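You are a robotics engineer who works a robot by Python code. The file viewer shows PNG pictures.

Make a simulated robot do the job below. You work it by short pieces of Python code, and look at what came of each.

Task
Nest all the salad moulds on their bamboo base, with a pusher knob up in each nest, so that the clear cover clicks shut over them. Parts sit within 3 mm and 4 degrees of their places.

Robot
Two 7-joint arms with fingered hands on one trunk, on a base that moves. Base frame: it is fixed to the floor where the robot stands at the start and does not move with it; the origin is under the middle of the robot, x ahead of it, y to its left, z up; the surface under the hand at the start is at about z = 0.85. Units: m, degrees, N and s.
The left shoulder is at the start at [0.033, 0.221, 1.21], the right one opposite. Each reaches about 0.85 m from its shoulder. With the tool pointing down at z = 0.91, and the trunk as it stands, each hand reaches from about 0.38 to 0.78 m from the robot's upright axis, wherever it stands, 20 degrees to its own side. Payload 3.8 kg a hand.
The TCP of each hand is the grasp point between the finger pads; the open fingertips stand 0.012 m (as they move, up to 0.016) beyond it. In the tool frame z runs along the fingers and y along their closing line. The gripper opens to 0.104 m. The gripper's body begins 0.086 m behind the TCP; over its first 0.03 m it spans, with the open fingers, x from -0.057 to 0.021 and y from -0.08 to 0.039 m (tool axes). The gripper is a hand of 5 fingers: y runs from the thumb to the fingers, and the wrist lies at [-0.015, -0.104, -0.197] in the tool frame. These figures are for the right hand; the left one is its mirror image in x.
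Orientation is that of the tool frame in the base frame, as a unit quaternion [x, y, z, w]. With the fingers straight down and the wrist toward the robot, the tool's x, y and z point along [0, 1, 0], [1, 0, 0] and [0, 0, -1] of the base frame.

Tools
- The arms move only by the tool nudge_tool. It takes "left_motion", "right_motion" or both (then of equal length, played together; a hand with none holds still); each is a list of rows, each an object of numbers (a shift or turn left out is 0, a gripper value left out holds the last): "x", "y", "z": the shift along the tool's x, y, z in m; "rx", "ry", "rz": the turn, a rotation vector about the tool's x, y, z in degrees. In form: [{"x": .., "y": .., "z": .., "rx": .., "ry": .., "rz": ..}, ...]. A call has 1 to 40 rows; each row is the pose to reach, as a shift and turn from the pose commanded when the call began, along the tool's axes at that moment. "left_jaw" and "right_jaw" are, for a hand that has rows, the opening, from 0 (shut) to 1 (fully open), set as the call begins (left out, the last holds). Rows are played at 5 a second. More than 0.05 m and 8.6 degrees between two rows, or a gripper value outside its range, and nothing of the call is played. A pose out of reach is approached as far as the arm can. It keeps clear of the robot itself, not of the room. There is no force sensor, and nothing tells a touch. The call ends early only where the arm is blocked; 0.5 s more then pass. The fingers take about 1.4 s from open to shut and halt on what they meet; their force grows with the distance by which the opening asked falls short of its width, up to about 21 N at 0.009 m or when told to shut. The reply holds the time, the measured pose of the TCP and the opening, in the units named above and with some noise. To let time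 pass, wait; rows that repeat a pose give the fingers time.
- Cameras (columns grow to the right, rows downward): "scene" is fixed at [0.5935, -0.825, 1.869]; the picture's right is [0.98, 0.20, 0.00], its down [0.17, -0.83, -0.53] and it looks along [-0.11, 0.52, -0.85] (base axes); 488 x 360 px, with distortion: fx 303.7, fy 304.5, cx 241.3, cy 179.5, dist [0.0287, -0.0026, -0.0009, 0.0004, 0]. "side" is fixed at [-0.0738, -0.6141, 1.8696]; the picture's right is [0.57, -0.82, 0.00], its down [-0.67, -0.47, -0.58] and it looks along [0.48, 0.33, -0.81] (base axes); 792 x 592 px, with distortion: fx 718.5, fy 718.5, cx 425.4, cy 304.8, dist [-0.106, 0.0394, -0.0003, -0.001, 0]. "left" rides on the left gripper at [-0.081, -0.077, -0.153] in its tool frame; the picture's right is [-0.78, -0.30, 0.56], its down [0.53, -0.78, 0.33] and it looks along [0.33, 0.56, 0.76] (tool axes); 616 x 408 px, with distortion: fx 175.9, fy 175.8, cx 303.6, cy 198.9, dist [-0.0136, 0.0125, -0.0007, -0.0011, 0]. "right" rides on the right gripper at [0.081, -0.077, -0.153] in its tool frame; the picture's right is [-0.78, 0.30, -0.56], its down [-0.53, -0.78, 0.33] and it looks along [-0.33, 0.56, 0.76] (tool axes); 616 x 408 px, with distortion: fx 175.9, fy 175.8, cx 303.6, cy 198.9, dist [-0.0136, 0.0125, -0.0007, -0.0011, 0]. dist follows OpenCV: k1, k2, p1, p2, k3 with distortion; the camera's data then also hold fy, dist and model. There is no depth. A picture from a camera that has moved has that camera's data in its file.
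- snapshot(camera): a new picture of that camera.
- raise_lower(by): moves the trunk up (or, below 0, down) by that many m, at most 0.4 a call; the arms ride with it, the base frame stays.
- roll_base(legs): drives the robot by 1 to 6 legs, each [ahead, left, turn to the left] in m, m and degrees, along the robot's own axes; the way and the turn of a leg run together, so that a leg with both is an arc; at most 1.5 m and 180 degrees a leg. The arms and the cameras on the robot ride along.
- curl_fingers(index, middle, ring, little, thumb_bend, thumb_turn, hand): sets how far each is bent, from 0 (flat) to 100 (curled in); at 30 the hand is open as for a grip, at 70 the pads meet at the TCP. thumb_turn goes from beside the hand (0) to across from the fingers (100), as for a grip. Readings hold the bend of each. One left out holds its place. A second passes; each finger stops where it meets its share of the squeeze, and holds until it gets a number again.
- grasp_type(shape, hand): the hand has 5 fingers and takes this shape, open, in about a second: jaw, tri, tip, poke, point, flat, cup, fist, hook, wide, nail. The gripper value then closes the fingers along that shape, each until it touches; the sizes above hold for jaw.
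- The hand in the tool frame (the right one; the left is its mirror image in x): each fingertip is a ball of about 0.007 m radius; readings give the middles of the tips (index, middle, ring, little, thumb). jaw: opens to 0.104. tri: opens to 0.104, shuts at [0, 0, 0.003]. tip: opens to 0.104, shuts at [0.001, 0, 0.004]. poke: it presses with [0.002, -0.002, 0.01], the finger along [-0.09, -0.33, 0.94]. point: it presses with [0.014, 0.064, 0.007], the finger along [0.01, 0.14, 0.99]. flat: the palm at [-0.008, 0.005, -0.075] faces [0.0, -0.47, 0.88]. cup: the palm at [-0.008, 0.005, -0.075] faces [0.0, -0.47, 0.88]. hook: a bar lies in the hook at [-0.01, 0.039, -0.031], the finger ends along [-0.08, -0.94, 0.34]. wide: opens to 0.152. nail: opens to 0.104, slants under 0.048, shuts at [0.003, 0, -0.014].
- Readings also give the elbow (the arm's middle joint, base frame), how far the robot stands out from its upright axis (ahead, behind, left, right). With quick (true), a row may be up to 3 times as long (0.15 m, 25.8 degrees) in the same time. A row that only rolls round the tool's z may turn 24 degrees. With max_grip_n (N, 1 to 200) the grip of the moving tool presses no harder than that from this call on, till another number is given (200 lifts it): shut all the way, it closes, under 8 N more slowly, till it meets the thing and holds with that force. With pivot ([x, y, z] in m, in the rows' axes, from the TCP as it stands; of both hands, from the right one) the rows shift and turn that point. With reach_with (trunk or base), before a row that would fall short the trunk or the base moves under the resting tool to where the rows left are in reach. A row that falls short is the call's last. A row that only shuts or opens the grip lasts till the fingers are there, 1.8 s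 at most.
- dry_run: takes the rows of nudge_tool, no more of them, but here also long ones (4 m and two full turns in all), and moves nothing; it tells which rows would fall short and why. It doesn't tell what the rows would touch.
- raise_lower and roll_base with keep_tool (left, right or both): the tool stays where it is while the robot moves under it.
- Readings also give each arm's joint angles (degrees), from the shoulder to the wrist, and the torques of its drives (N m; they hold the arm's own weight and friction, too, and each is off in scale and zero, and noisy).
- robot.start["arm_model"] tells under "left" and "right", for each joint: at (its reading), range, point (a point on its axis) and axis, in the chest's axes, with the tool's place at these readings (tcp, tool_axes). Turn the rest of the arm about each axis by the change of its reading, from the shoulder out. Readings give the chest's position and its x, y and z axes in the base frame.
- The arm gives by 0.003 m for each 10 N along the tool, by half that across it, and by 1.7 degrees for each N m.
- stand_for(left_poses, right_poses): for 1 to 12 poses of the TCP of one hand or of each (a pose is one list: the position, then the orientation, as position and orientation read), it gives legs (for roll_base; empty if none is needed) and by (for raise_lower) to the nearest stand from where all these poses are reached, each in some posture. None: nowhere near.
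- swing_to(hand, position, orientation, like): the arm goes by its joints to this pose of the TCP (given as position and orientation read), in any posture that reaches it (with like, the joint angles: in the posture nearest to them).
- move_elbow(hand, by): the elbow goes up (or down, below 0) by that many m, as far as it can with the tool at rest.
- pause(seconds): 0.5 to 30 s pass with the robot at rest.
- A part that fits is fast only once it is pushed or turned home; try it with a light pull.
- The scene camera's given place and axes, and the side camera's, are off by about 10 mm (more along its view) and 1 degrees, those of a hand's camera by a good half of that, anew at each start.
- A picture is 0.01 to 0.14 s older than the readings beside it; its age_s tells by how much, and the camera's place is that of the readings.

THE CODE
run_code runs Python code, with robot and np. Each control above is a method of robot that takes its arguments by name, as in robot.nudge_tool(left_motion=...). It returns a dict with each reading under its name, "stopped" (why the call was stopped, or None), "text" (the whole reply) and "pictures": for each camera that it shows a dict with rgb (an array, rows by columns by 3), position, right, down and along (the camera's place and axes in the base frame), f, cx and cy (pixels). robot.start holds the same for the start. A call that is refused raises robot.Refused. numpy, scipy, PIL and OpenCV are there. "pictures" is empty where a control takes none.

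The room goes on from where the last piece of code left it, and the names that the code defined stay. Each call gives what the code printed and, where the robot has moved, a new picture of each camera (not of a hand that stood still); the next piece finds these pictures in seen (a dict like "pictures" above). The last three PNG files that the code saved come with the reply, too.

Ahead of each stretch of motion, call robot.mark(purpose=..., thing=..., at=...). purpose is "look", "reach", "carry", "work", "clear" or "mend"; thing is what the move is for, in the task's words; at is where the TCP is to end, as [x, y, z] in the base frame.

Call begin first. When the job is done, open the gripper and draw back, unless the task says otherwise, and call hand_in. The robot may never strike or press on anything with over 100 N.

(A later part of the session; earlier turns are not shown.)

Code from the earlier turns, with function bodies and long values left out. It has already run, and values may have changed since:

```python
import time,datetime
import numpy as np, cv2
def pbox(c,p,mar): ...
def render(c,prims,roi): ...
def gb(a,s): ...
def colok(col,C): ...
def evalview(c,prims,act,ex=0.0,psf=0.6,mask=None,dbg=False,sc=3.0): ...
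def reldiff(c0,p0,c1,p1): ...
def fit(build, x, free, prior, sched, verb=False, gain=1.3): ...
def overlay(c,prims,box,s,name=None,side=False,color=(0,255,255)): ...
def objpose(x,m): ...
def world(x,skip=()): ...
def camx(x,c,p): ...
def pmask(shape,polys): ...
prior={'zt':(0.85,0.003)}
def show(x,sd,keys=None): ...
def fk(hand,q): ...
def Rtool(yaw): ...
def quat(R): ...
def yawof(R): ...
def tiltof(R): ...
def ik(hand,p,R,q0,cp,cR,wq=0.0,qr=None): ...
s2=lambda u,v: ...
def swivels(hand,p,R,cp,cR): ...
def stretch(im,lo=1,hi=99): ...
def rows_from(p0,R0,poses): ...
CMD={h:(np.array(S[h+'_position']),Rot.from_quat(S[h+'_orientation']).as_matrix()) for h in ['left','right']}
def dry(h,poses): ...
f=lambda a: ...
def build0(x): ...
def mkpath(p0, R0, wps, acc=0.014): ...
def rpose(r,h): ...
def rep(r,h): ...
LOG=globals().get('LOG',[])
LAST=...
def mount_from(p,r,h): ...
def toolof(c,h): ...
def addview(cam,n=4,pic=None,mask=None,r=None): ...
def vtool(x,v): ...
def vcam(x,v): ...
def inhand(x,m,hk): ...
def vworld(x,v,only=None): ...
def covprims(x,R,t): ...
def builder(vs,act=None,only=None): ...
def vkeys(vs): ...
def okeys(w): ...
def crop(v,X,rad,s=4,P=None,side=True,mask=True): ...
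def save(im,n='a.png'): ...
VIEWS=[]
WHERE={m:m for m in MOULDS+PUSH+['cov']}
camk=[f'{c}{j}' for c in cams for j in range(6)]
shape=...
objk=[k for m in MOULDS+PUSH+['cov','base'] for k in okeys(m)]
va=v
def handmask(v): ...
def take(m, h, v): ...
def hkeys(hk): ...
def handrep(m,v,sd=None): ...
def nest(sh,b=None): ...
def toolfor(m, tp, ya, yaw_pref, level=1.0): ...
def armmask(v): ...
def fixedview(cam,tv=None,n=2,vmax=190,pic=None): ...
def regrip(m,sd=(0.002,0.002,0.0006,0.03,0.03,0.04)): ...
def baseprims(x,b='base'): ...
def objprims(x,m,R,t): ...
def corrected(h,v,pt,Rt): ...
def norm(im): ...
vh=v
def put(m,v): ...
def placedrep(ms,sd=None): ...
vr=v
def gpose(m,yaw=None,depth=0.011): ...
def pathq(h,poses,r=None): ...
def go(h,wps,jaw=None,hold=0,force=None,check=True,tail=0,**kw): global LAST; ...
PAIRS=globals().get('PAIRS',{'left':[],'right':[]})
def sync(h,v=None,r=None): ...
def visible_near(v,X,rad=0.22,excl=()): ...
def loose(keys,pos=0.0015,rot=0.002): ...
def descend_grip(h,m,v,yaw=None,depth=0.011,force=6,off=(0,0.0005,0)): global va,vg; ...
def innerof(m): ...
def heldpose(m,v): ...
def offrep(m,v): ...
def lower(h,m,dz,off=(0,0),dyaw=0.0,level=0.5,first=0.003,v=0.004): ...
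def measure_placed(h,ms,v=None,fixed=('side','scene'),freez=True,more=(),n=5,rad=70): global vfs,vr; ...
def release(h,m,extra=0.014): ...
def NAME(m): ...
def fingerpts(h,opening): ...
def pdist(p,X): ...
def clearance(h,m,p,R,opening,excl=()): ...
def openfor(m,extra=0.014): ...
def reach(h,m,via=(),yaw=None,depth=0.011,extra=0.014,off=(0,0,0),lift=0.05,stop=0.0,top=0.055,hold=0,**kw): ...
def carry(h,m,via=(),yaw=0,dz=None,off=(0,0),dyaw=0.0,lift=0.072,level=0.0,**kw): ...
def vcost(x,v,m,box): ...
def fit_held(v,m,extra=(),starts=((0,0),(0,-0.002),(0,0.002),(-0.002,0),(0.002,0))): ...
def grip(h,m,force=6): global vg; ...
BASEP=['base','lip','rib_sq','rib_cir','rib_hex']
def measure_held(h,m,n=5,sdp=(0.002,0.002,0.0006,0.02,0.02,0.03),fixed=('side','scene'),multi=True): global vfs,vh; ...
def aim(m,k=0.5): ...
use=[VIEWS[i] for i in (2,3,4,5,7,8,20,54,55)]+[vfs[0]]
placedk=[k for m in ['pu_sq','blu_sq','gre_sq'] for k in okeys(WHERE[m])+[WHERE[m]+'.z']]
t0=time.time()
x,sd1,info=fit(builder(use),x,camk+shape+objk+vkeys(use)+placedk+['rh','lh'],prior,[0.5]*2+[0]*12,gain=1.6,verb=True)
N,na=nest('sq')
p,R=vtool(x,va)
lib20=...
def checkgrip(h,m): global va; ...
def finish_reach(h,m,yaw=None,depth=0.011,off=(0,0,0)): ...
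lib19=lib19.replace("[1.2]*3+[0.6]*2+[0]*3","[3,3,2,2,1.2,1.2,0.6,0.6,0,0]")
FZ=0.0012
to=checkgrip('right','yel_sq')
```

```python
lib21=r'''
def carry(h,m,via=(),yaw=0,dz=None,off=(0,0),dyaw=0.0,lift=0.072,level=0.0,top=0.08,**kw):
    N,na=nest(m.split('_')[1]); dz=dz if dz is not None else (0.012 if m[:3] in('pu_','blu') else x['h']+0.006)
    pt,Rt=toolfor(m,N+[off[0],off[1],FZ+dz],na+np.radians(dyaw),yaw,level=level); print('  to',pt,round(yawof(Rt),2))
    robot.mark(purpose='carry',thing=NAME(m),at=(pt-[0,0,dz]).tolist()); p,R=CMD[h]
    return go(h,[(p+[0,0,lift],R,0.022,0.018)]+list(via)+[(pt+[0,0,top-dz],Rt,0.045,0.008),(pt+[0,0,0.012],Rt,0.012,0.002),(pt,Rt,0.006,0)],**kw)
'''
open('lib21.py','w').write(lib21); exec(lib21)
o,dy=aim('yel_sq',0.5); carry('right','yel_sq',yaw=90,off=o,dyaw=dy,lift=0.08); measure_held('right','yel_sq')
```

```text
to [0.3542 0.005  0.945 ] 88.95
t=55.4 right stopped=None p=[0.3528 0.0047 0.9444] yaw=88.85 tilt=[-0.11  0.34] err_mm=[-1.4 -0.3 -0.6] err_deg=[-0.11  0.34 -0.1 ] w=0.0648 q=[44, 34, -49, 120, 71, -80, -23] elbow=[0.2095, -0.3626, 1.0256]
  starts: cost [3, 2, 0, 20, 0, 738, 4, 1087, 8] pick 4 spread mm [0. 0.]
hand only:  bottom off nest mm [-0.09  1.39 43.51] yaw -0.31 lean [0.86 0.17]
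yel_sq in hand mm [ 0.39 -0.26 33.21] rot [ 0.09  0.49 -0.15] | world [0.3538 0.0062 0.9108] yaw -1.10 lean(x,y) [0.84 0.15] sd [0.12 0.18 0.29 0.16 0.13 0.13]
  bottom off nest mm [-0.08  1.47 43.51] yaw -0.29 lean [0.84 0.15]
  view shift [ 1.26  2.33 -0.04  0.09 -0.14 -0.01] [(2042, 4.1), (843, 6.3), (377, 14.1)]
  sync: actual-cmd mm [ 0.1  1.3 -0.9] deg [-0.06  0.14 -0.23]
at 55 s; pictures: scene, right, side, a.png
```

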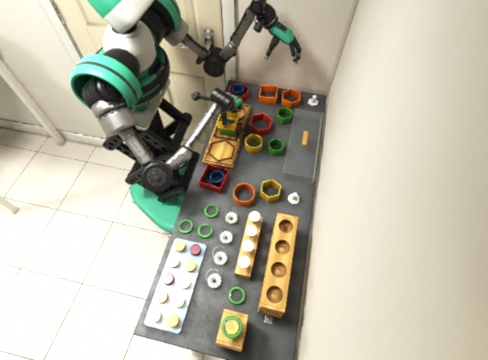

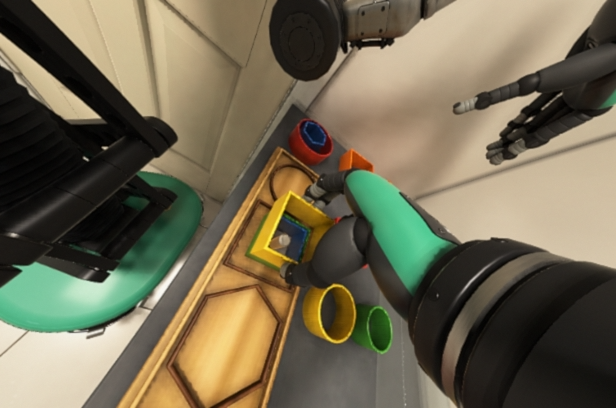

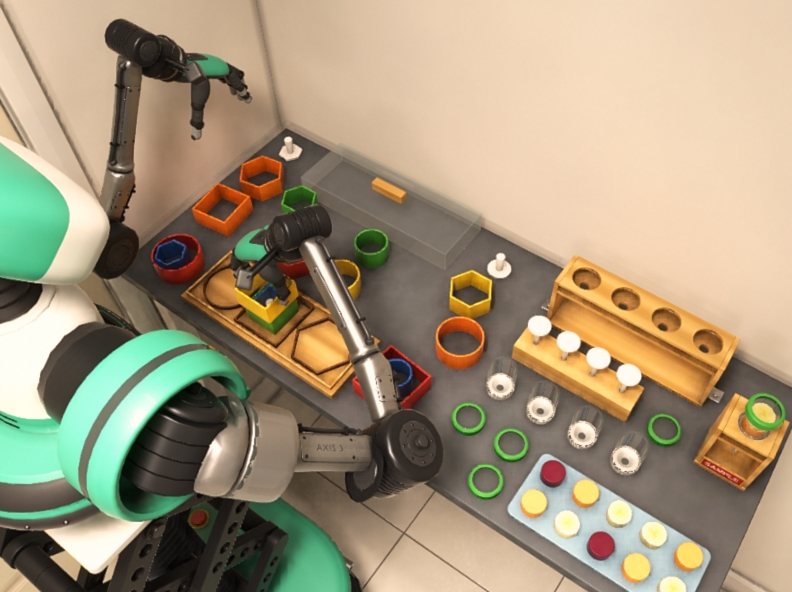

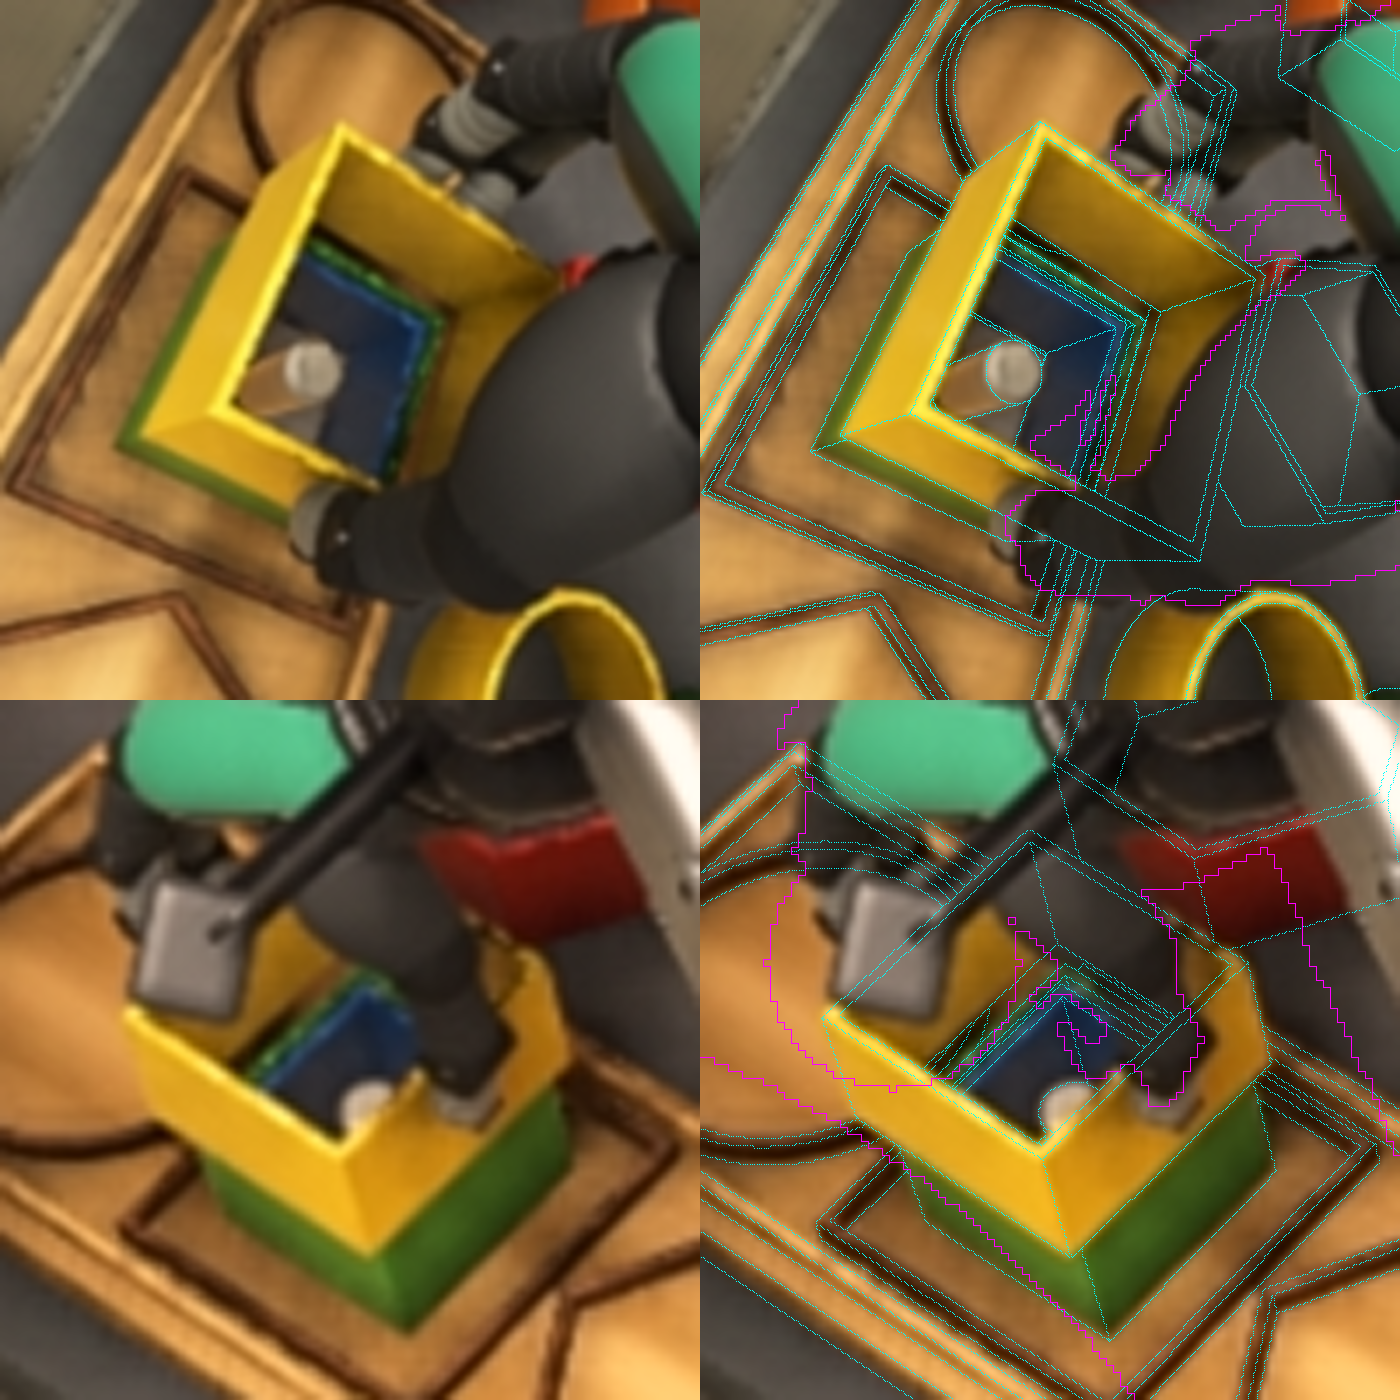

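```python
lib22=r'''
def heldoff(m):
    R,t=heldpose(m,vh); N,na=nest(m.split('_')[1]); return t-N-[0,0,FZ]
def enter_and_lower(h,m,o,dy,mid=0.029,fixed=('side','scene')):
    z0=x[WHERE[m]+'2']
    lower(h,m,mid,off=o,dyaw=dy,level=0.8,v=0.005); measure_held(h,m,sdp=(0.001,0.001,0.002,0.015,0.015,0.01),multi=False,n=4,fixed=fixed)
    d=heldoff(m)
    if abs(x[WHERE[m]+'2']-z0)>0.0015 or d[2]>mid+0.003: print('did not enter freely'); return False
    lower(h,m,0.0,off=o,dyaw=dy,level=0.5); measure_held(h,m,sdp=(0.0007,0.0007,0.001,0.01,0.01,0.01),multi=False,n=4,fixed=fixed); return True
'''
open('lib22.py','w').write(lib22); exec(lib22)
enter_and_lower('right','yel_sq',o,dy)
```

```text
move mm [ -0.07  -1.41 -14.51] deg [ 0.12 -0.67  0.4 ]
t=56.9 right stopped=None p=[0.3541 0.0032 0.9303] yaw=89.31 tilt=[-0.   -0.46] err_mm=[-0.  -0.5 -0.1] err_deg=[-0.12  0.2  -0.03] w=0.0648 q=[42, 34, -50, 120, 70, -78, -25] elbow=[0.2062, -0.3698, 1.022]
hand only:  bottom off nest mm [ 0.83  0.29 28.4 ] yaw 0.30 lean [ 0.11 -0.18]
yel_sq in hand mm [ 0.09  0.03 33.79] rot [ 0.01  0.47 -0.27] | world [0.3548 0.0049 0.8958] yaw -0.49 lean(x,y) [ 0.1  -0.07] sd [0.13 0.22 0.34 0.19 0.15 0.13]
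  bottom off nest mm [ 0.89  0.21 28.53] yaw 0.33 lean [ 0.1  -0.07]
  view shift [-0.11  0.45 -0.97 -0.01 -0.16 -0.07] [(1738, 4.0), (691, 6.5), (271, 10.9)]
  sync: actual-cmd mm [ 0.2  0.9 -0.7] deg [-0.03  0.1  -0.12]
  move mm [ -0.69  -0.07 -28.53] deg [-0.03 -0.05 -0.21]
t=58.4 right stopped=None p=[0.3518 0.0029 0.9015] yaw=89.31 tilt=[-0.   -0.46] err_mm=[-1.9 -1.  -0.3] err_deg=[-0.07  0.26  0.2 ] w=0.0648 q=[40, 35, -51, 118, 68, -75, -27] elbow=[0.196, -0.3668, 1.0111]
hand only:  bottom off nest mm [-0.3   0.95  0.46] yaw -0.01 lean [-0.04 -0.23]
yel_sq in hand mm [ 0.14  0.12 34.  ] rot [-0.29  0.37  0.09] | world [0.3537 0.0059 0.8675] yaw -0.82 lean(x,y) [-0.06 -0.39] sd [0.23 0.35 0.43 0.28 0.27 0.16]
  bottom off nest mm [-0.23  1.13  0.22] yaw -0.01 lean [-0.06 -0.39]
  view shift [ 0.53  0.41 -0.77  0.03 -0.19 -0.06] [(1667, 5.6), (486, 6.3), (309, 10.1)]
  sync: actual-cmd mm [-0.2  1.6 -0.2] deg [0.   0.09 0.11]
at 58 s; pictures: scene, right, side, a.png
```

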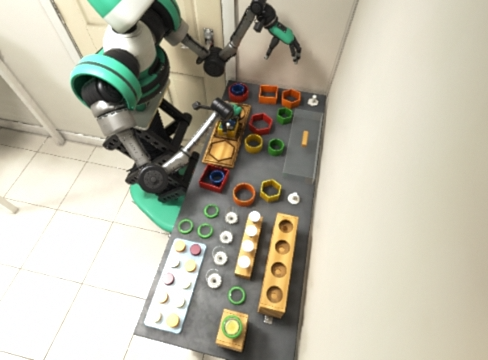

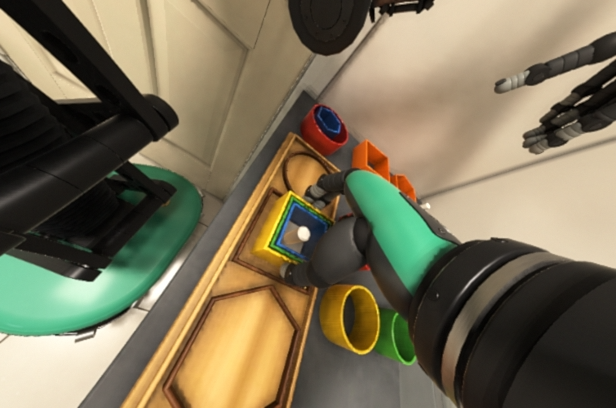

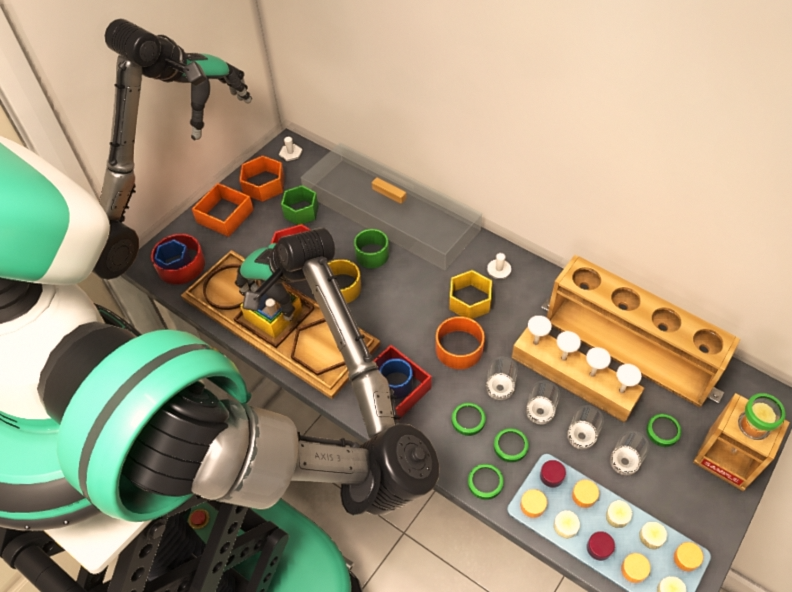

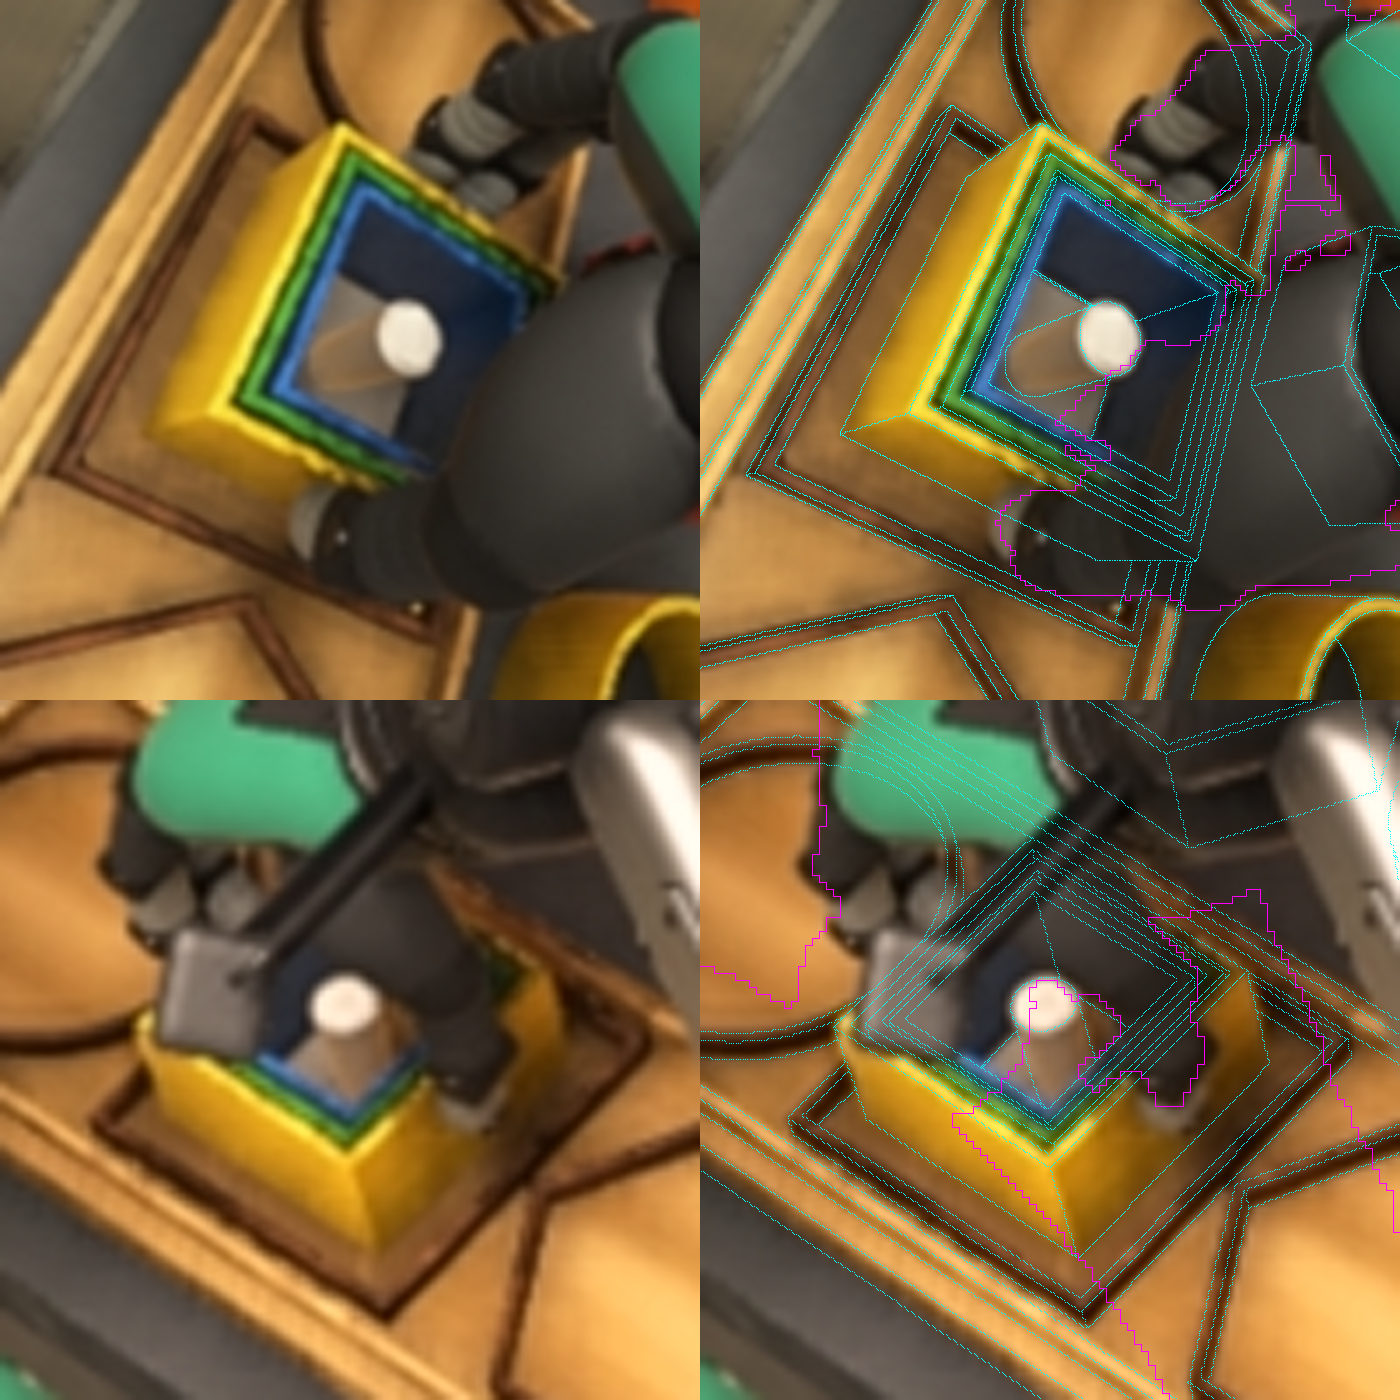

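```python
release('right','yel_sq'); measure_placed('right',['yel_sq']); sync('right',vr); vprev=vr
for yw in (20,35,50,65): print(yw,clearance('right','pu_cir',*gpose('pu_cir',yw,0.010),openfor('pu_cir')))
N,na=nest('cir')
for yw in (30,45,60,80):
    ps=[(N+[0,0,0.1],Rtool(yw)),(N+[0,0,0.032],Rtool(yw))]; print(yw,dry('right',ps)[:150]); print(np.round(pathq('right',ps),2))
```

```text
t=59.9 right stopped=None p=[0.3518 0.0028 0.9018] yaw=89.31 tilt=[-0.12 -0.46] err_mm=[-1.8 -1.2  0. ] err_deg=[-0.21  0.25  0.19] w=0.0831 q=[40, 35, -51, 118, 68, -75, -27] elbow=[0.1968, -0.371, 1.0128]
  yel_sq off mm (-0.61, 0.76) z 1.23 yaw -0.15 sd [0.12 0.16 0.33]
   [[(1754, 5.4)], [(467, 6.4)], [(264, 9.3)]]
  sync: actual-cmd mm [-0.2  1.4  0.1] deg [-0.05  0.12  0.09]
20 [(16.0, 'yel_hex'), (52.0, 'cover'), (104.8, 'ora_cir')]
35 [(20.0, 'yel_hex'), (45.1, 'cover'), (107.9, 'ora_cir')]
50 [(26.7, 'yel_hex'), (40.1, 'cover'), (113.2, 'ora_cir')]
65 [(34.8, 'yel_hex'), (37.3, 'cover'), (120.3, 'ora_cir')]
30 every row is in reach
right fingertips at the last pose, as now bent (base frame): [[0.392, 0.139, 0.894], [0.4, 0.125, 0.894], [0.361, 0.082, 0.955],
[[  43.85    7.66  -61.36  120.55   17.33 -100.28   43.34    0.      0.23   -0.23    0.99]
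 [  38.59   12.05  -66.18  117.16   12.28  -90.04   44.45    0.      0.21   -0.26    0.97]]
45 every row is in reach
right fingertips at the last pose, as now bent (base frame): [[0.382, 0.148, 0.894], [0.394, 0.136, 0.894], [0.367, 0.084, 0.955
[[ 45.59  11.79 -59.53 120.53  28.55 -92.29  31.     0.     0.23  -0.26   1.  ]
 [ 39.94  15.56 -64.17 117.14  23.   -82.28  30.34   0.     0.21  -0.27   0.98]]
60 every row is in reach
right fingertips at the last pose, as now bent (base frame): [[0.371, 0.154, 0.894], [0.385, 0.145, 0.894], [0.372, 0.088, 0.955
[[ 47.55  14.56 -57.93 118.46  40.51 -85.95  16.69   0.     0.24  -0.27   1.01]
 [ 41.63  17.63 -62.26 115.11  35.14 -76.63  14.24   0.     0.22  -0.29   0.99]]
80 every row is in reach
right fingertips at the last pose, as now bent (base frame): [[0.354, 0.157, 0.894], [0.37, 0.154, 0.894], [0.378, 0.096, 0.955]
[[ 50.42  15.56 -56.45 112.87  56.52 -82.    -4.86   0.01   0.25  -0.28   1.02]
 [ 44.47  17.83 -60.39 109.59  51.97 -74.02  -9.3    0.     0.23  -0.29   1.  ]]
at 60 s; pictures: scene, right, side, b.png
```

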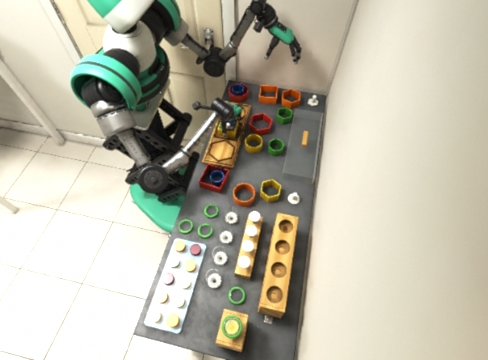

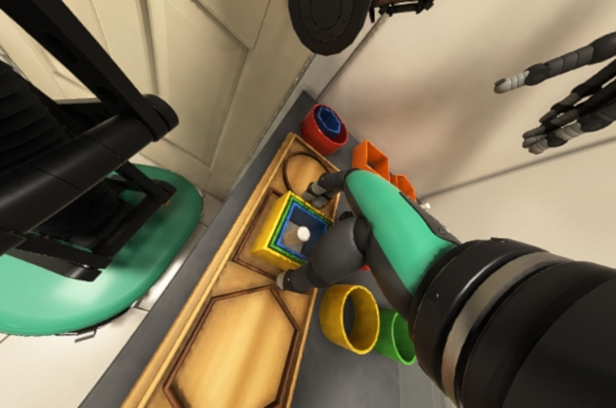

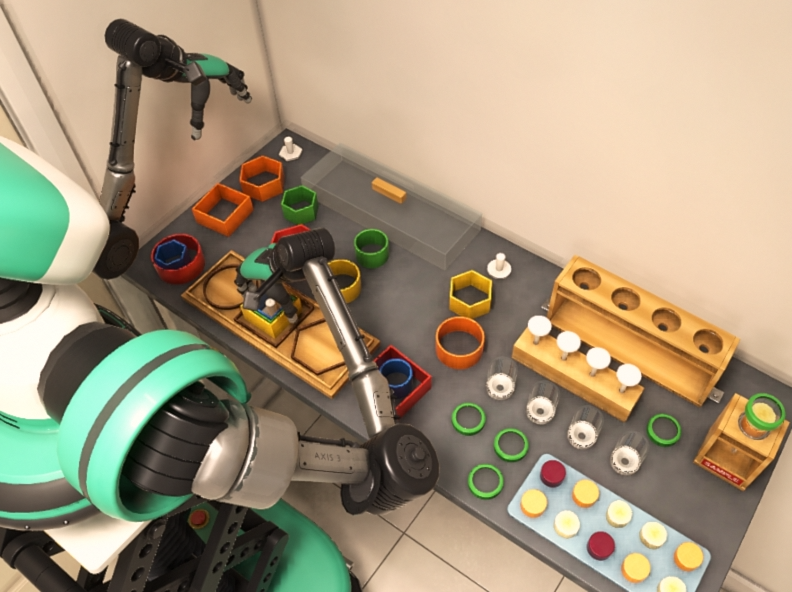

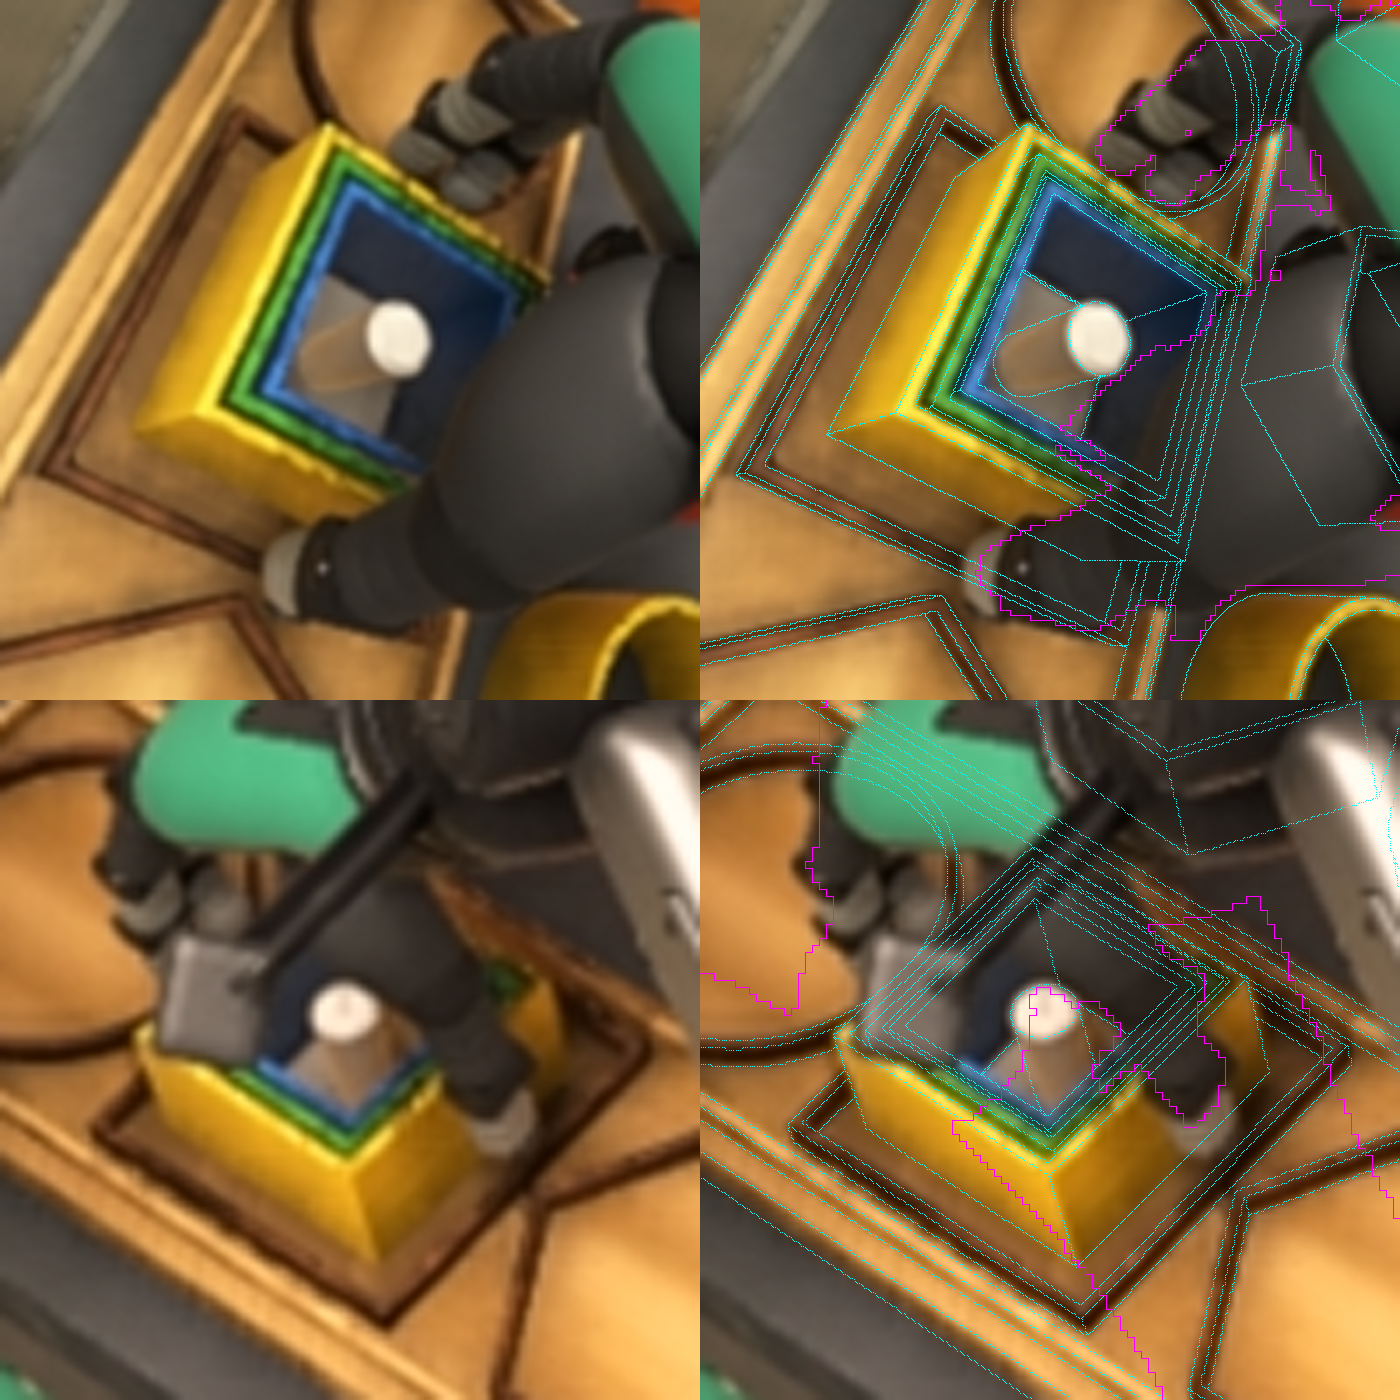

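```python
def liftoff(h,dz=0.036,toward=None):
    p,R=CMD[h]; w=[(p+[0,0,dz],R,0.022,0)]
    return go(h,w)
liftoff('right')
pg,Rg=gpose('pu_cir',40,0.011)
reach('right','pu_cir',yaw=40,depth=0.011,lift=0,via=[(CMD['right'][0]+[0.05,-0.04,0.012],Rtool(82),0.04,0.03)],top=0.06,off=(0,-0.0005,0))
measure_placed(None,['yel_sq'],more=[vprev])
to=checkgrip('right','pu_cir'); save(crop(va,vtool(x,va)[0]+[0,0,-0.01],50,7),'c.png')
if np.abs(to[:2]).max()<0.0025: grip('right','pu_cir',force=7)
```

```text
t=60.9 right stopped=None p=[0.3523 0.0035 0.9387] yaw=89.43 tilt=[-0.   -0.57] err_mm=[-1.3 -0.7  1. ] err_deg=[-0.13  0.12  0.32] w=0.0831 q=[43, 34, -49, 121, 71, -79, -24] elbow=[0.207, -0.3659, 1.0215]
clearance [(21.4, 'yel_hex'), (43.5, 'cover'), (109.0, 'ora_cir')]
t=64.3 right stopped=None p=[ 0.6693 -0.2585  0.8795] yaw=39.84 tilt=[-0.06  0.15] err_mm=[ 0.7 -2.1 -0.8] err_deg=[-0.06  0.15 -0.16] w=0.035 q=[61, 27, -36, 47, 67, -64, -40] elbow=[0.2693, -0.3394, 1.0841]
  yel_sq off mm (-0.61, 0.69) z 1.25 yaw -0.23 sd [0.11 0.14 0.3 ]
   [[(1419, 6.9)], [(365, 5.4)], [(1750, 5.3)]]
  sync: actual-cmd mm [ 1.4 -0.6 -0.8] deg [-0.12  0.05 -0.17]
  view shift [ 0.86 -0.01  0.26  0.11 -0.09  0.09] obj shift [0.11 0.24] (407, 5.2)
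  in tool mm [ 1.5 -0.  29. ]
t=65.8 right stopped=None p=[ 0.6692 -0.2585  0.8799] yaw=39.84 tilt=[-0.1   0.05] err_mm=[ 0.5 -2.1 -0.3] err_deg=[-0.12  0.05 -0.16] w=0.0071 q=[61, 27, -36, 47, 67, -64, -40] elbow=[0.2693, -0.3394, 1.0841]
   [[0.0092, 0.0104, 0.0045], [-0.0082, 0.0097, 0.0035], [-0.025, -0.0068, -0.0568], [-0.0362, -0.008, -0.0638], [-0.0005, -0.0123, 0.0023]]
  starts: cost [0, 25, 7, 3, 29, 6, 0, 6, 4] pick 0 spread mm [0.3 0.4]
pu_cir in hand mm [ 1.37  0.68 28.96] rot [-0.23  0.08  0.  ] | world [ 0.6697 -0.2556  0.8509] yaw 0.01 lean(x,y) [-0.2  -0.19]
at 66 s; pictures: scene, right, side, b.png, c.png, a.png
```

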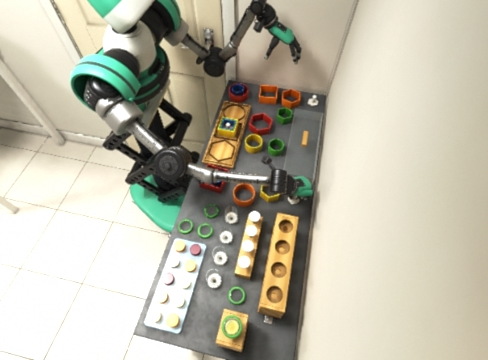

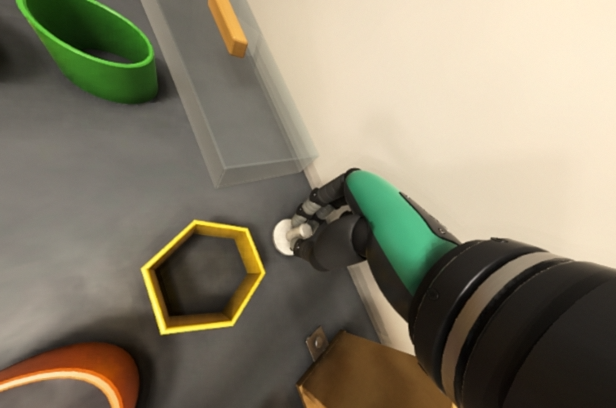

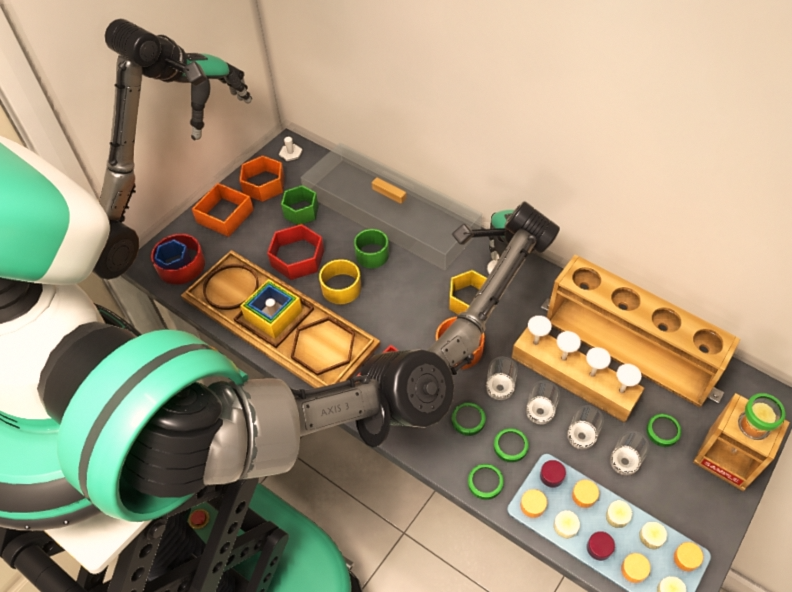

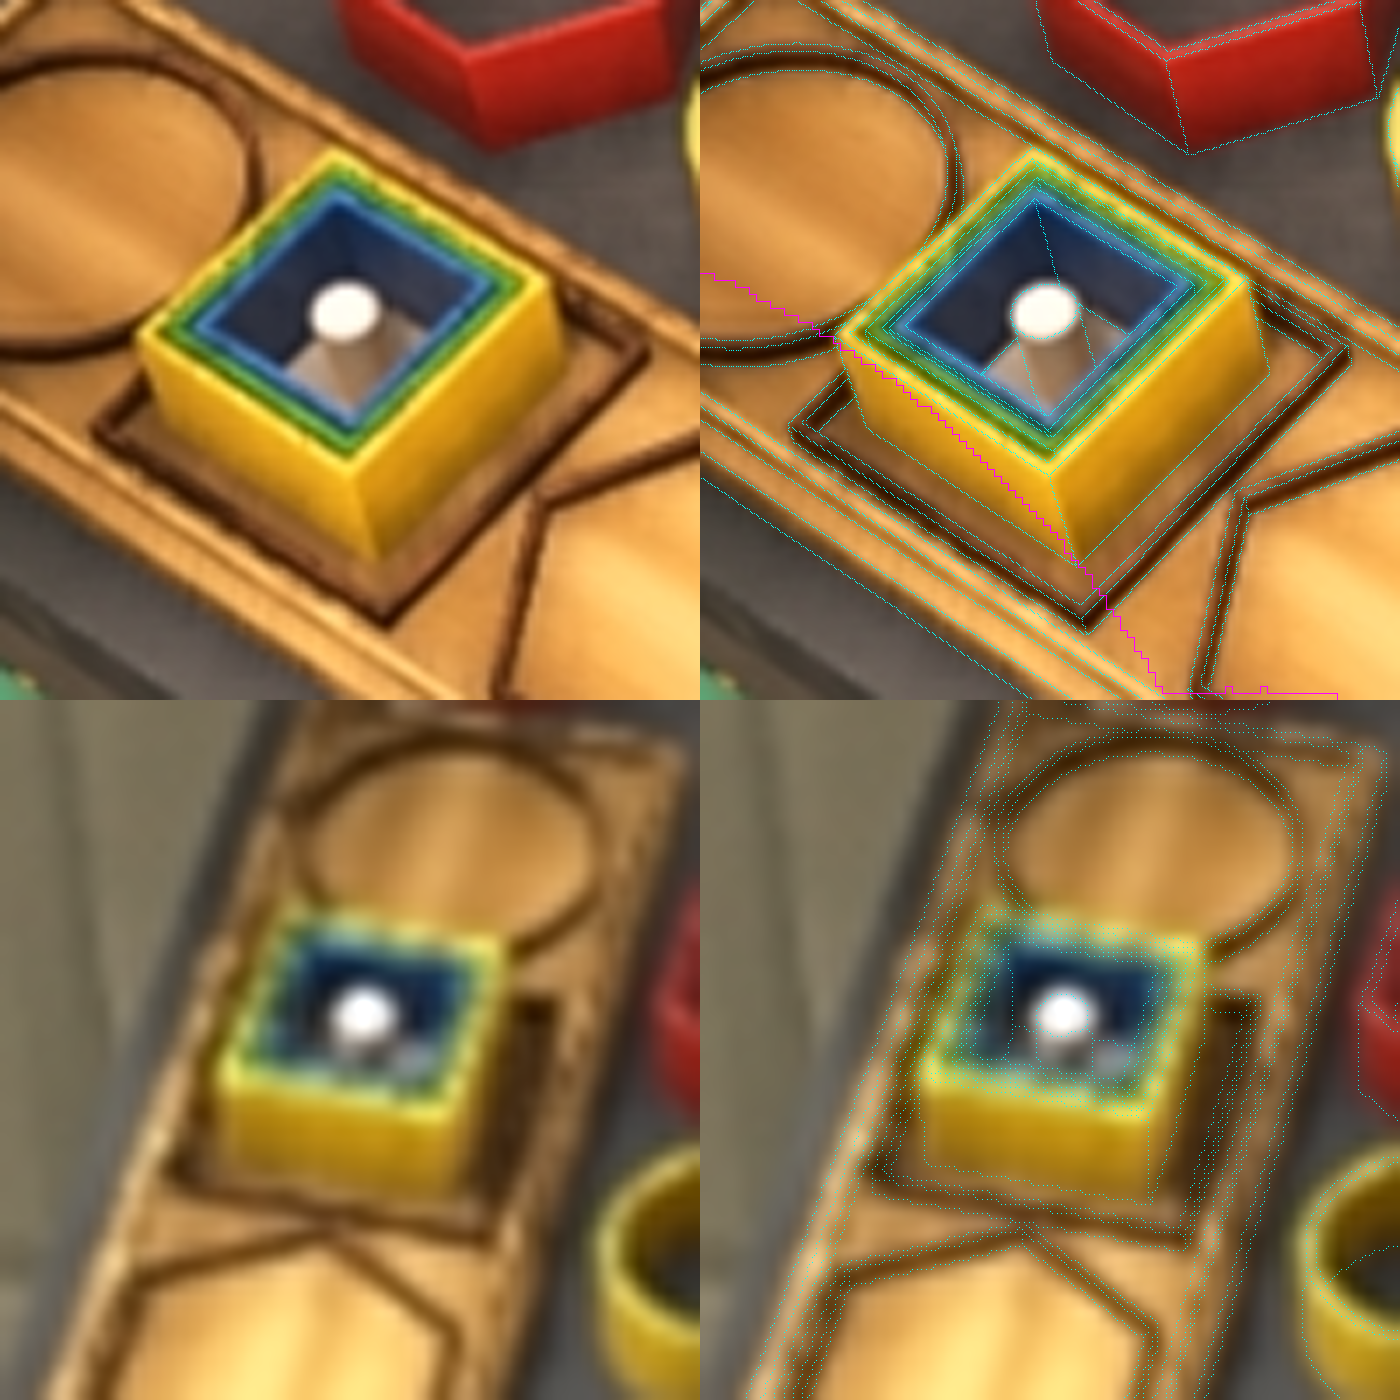

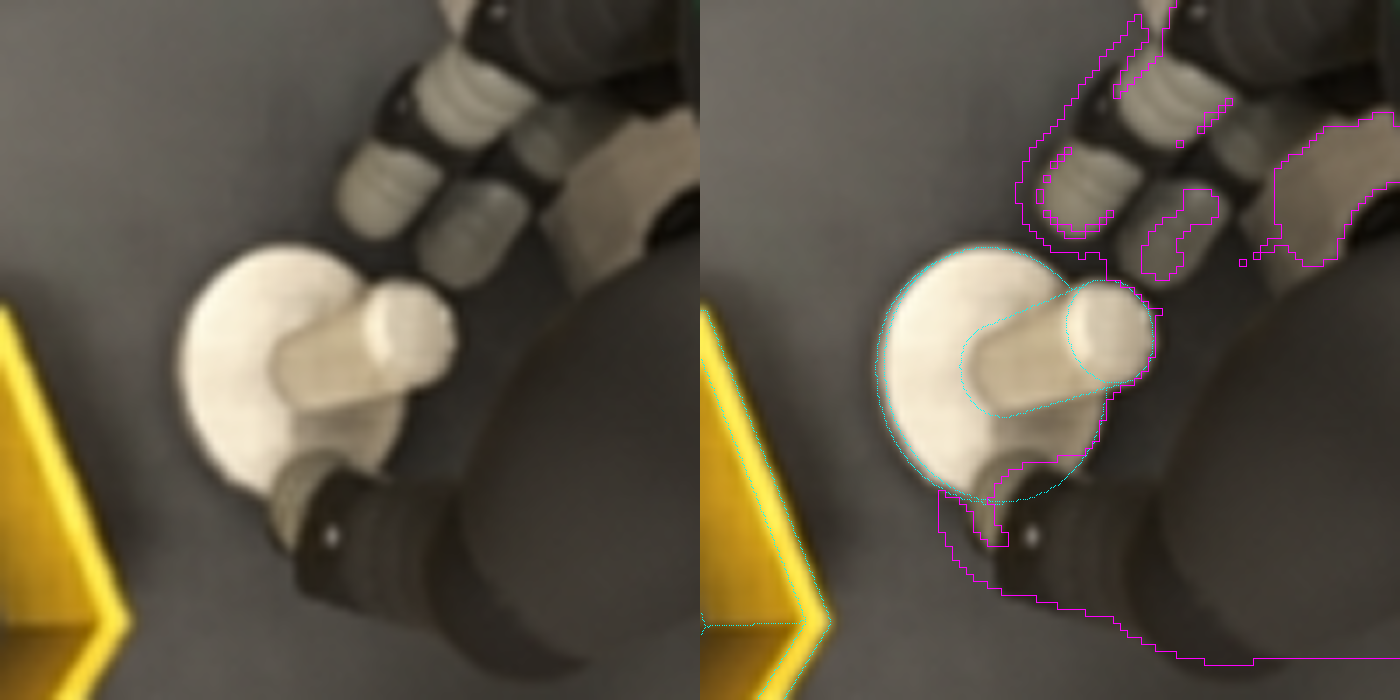

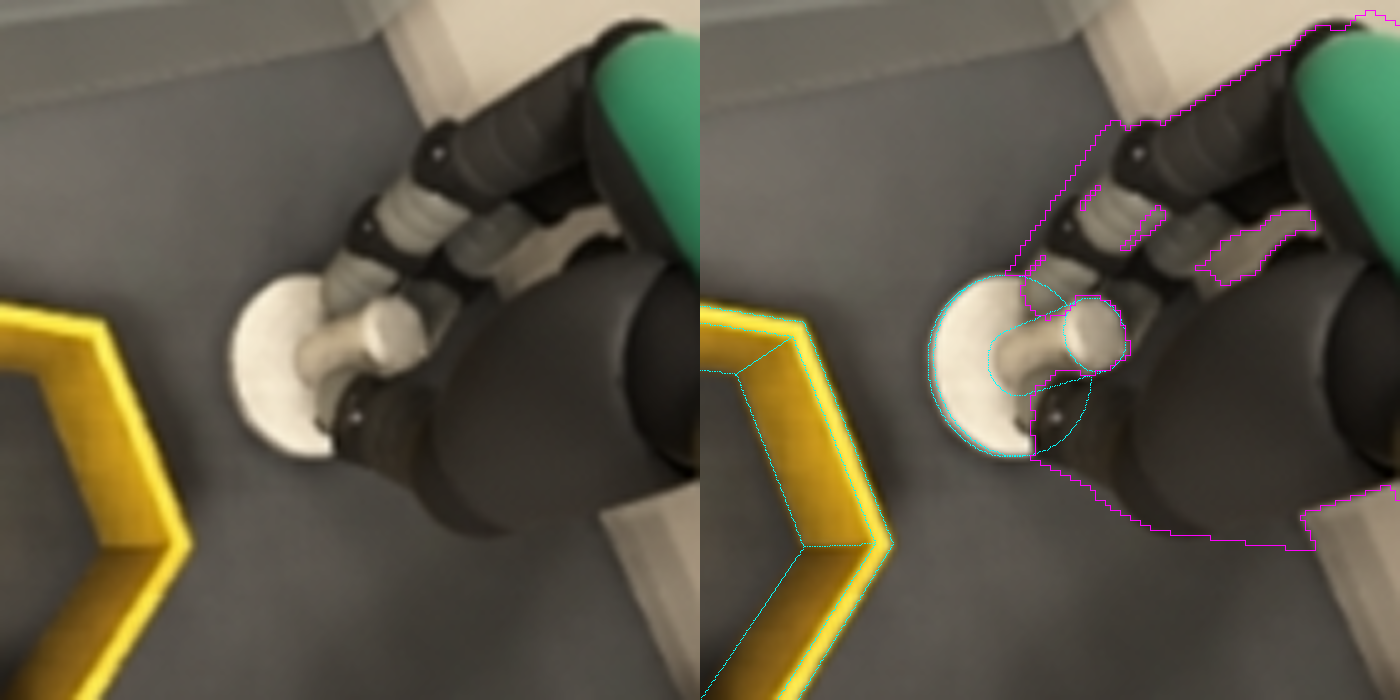

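```python
carry('right','pu_cir',yaw=50,lift=0.082,top=0.066); print(LAST['left_elbow'],LAST['left_position']); measure_held('right','pu_cir')
```

```text
to [0.356  0.1065 0.9083] 50.0
t=70.4 right stopped=None p=[0.3551 0.104  0.9084] yaw=50.23 tilt=[0. 0.] err_mm=[-0.9 -2.5  0.1] err_deg=[ 0.   -0.    0.23] w=0.0075 q=[44, 18, -65, 118, 30, -80, 28] elbow=[0.2219, -0.2873, 0.9987]
[0.2372, 0.2512, 1.0052] [0.5233, 0.2279, 1.0821]
  starts: cost [8, 10, 9, 1, 11, 0, 5, 6, 12] pick 5 spread mm [0.3 0.5]
hand only:  bottom off nest mm [ 1.09 -0.31 11.14] yaw 11.04 lean [-0.08 -0.42]
pu_cir in hand mm [ 0.55  1.12 28.96] rot [-0.21  0.09 -0.  ] | world [0.3565 0.1075 0.8784] yaw 10.23 lean(x,y) [-0.17 -0.37] sd [0.25 0.3  0.51 1.05 0.92 0.01]
  bottom off nest mm [ 1.17 -0.39 11.1 ] yaw 11.04 lean [-0.17 -0.37]
  view shift [ 0.8  -0.28 -1.3  -0.01 -0.15 -0.04] [(241, 6.3), (72, 14.3), (51, 10.3)]
  sync: actual-cmd mm [ 0.2 -0.2 -0.8] deg [ 0.04 -0.07  0.05]
at 70 s; pictures: scene, right, side, a.png
```

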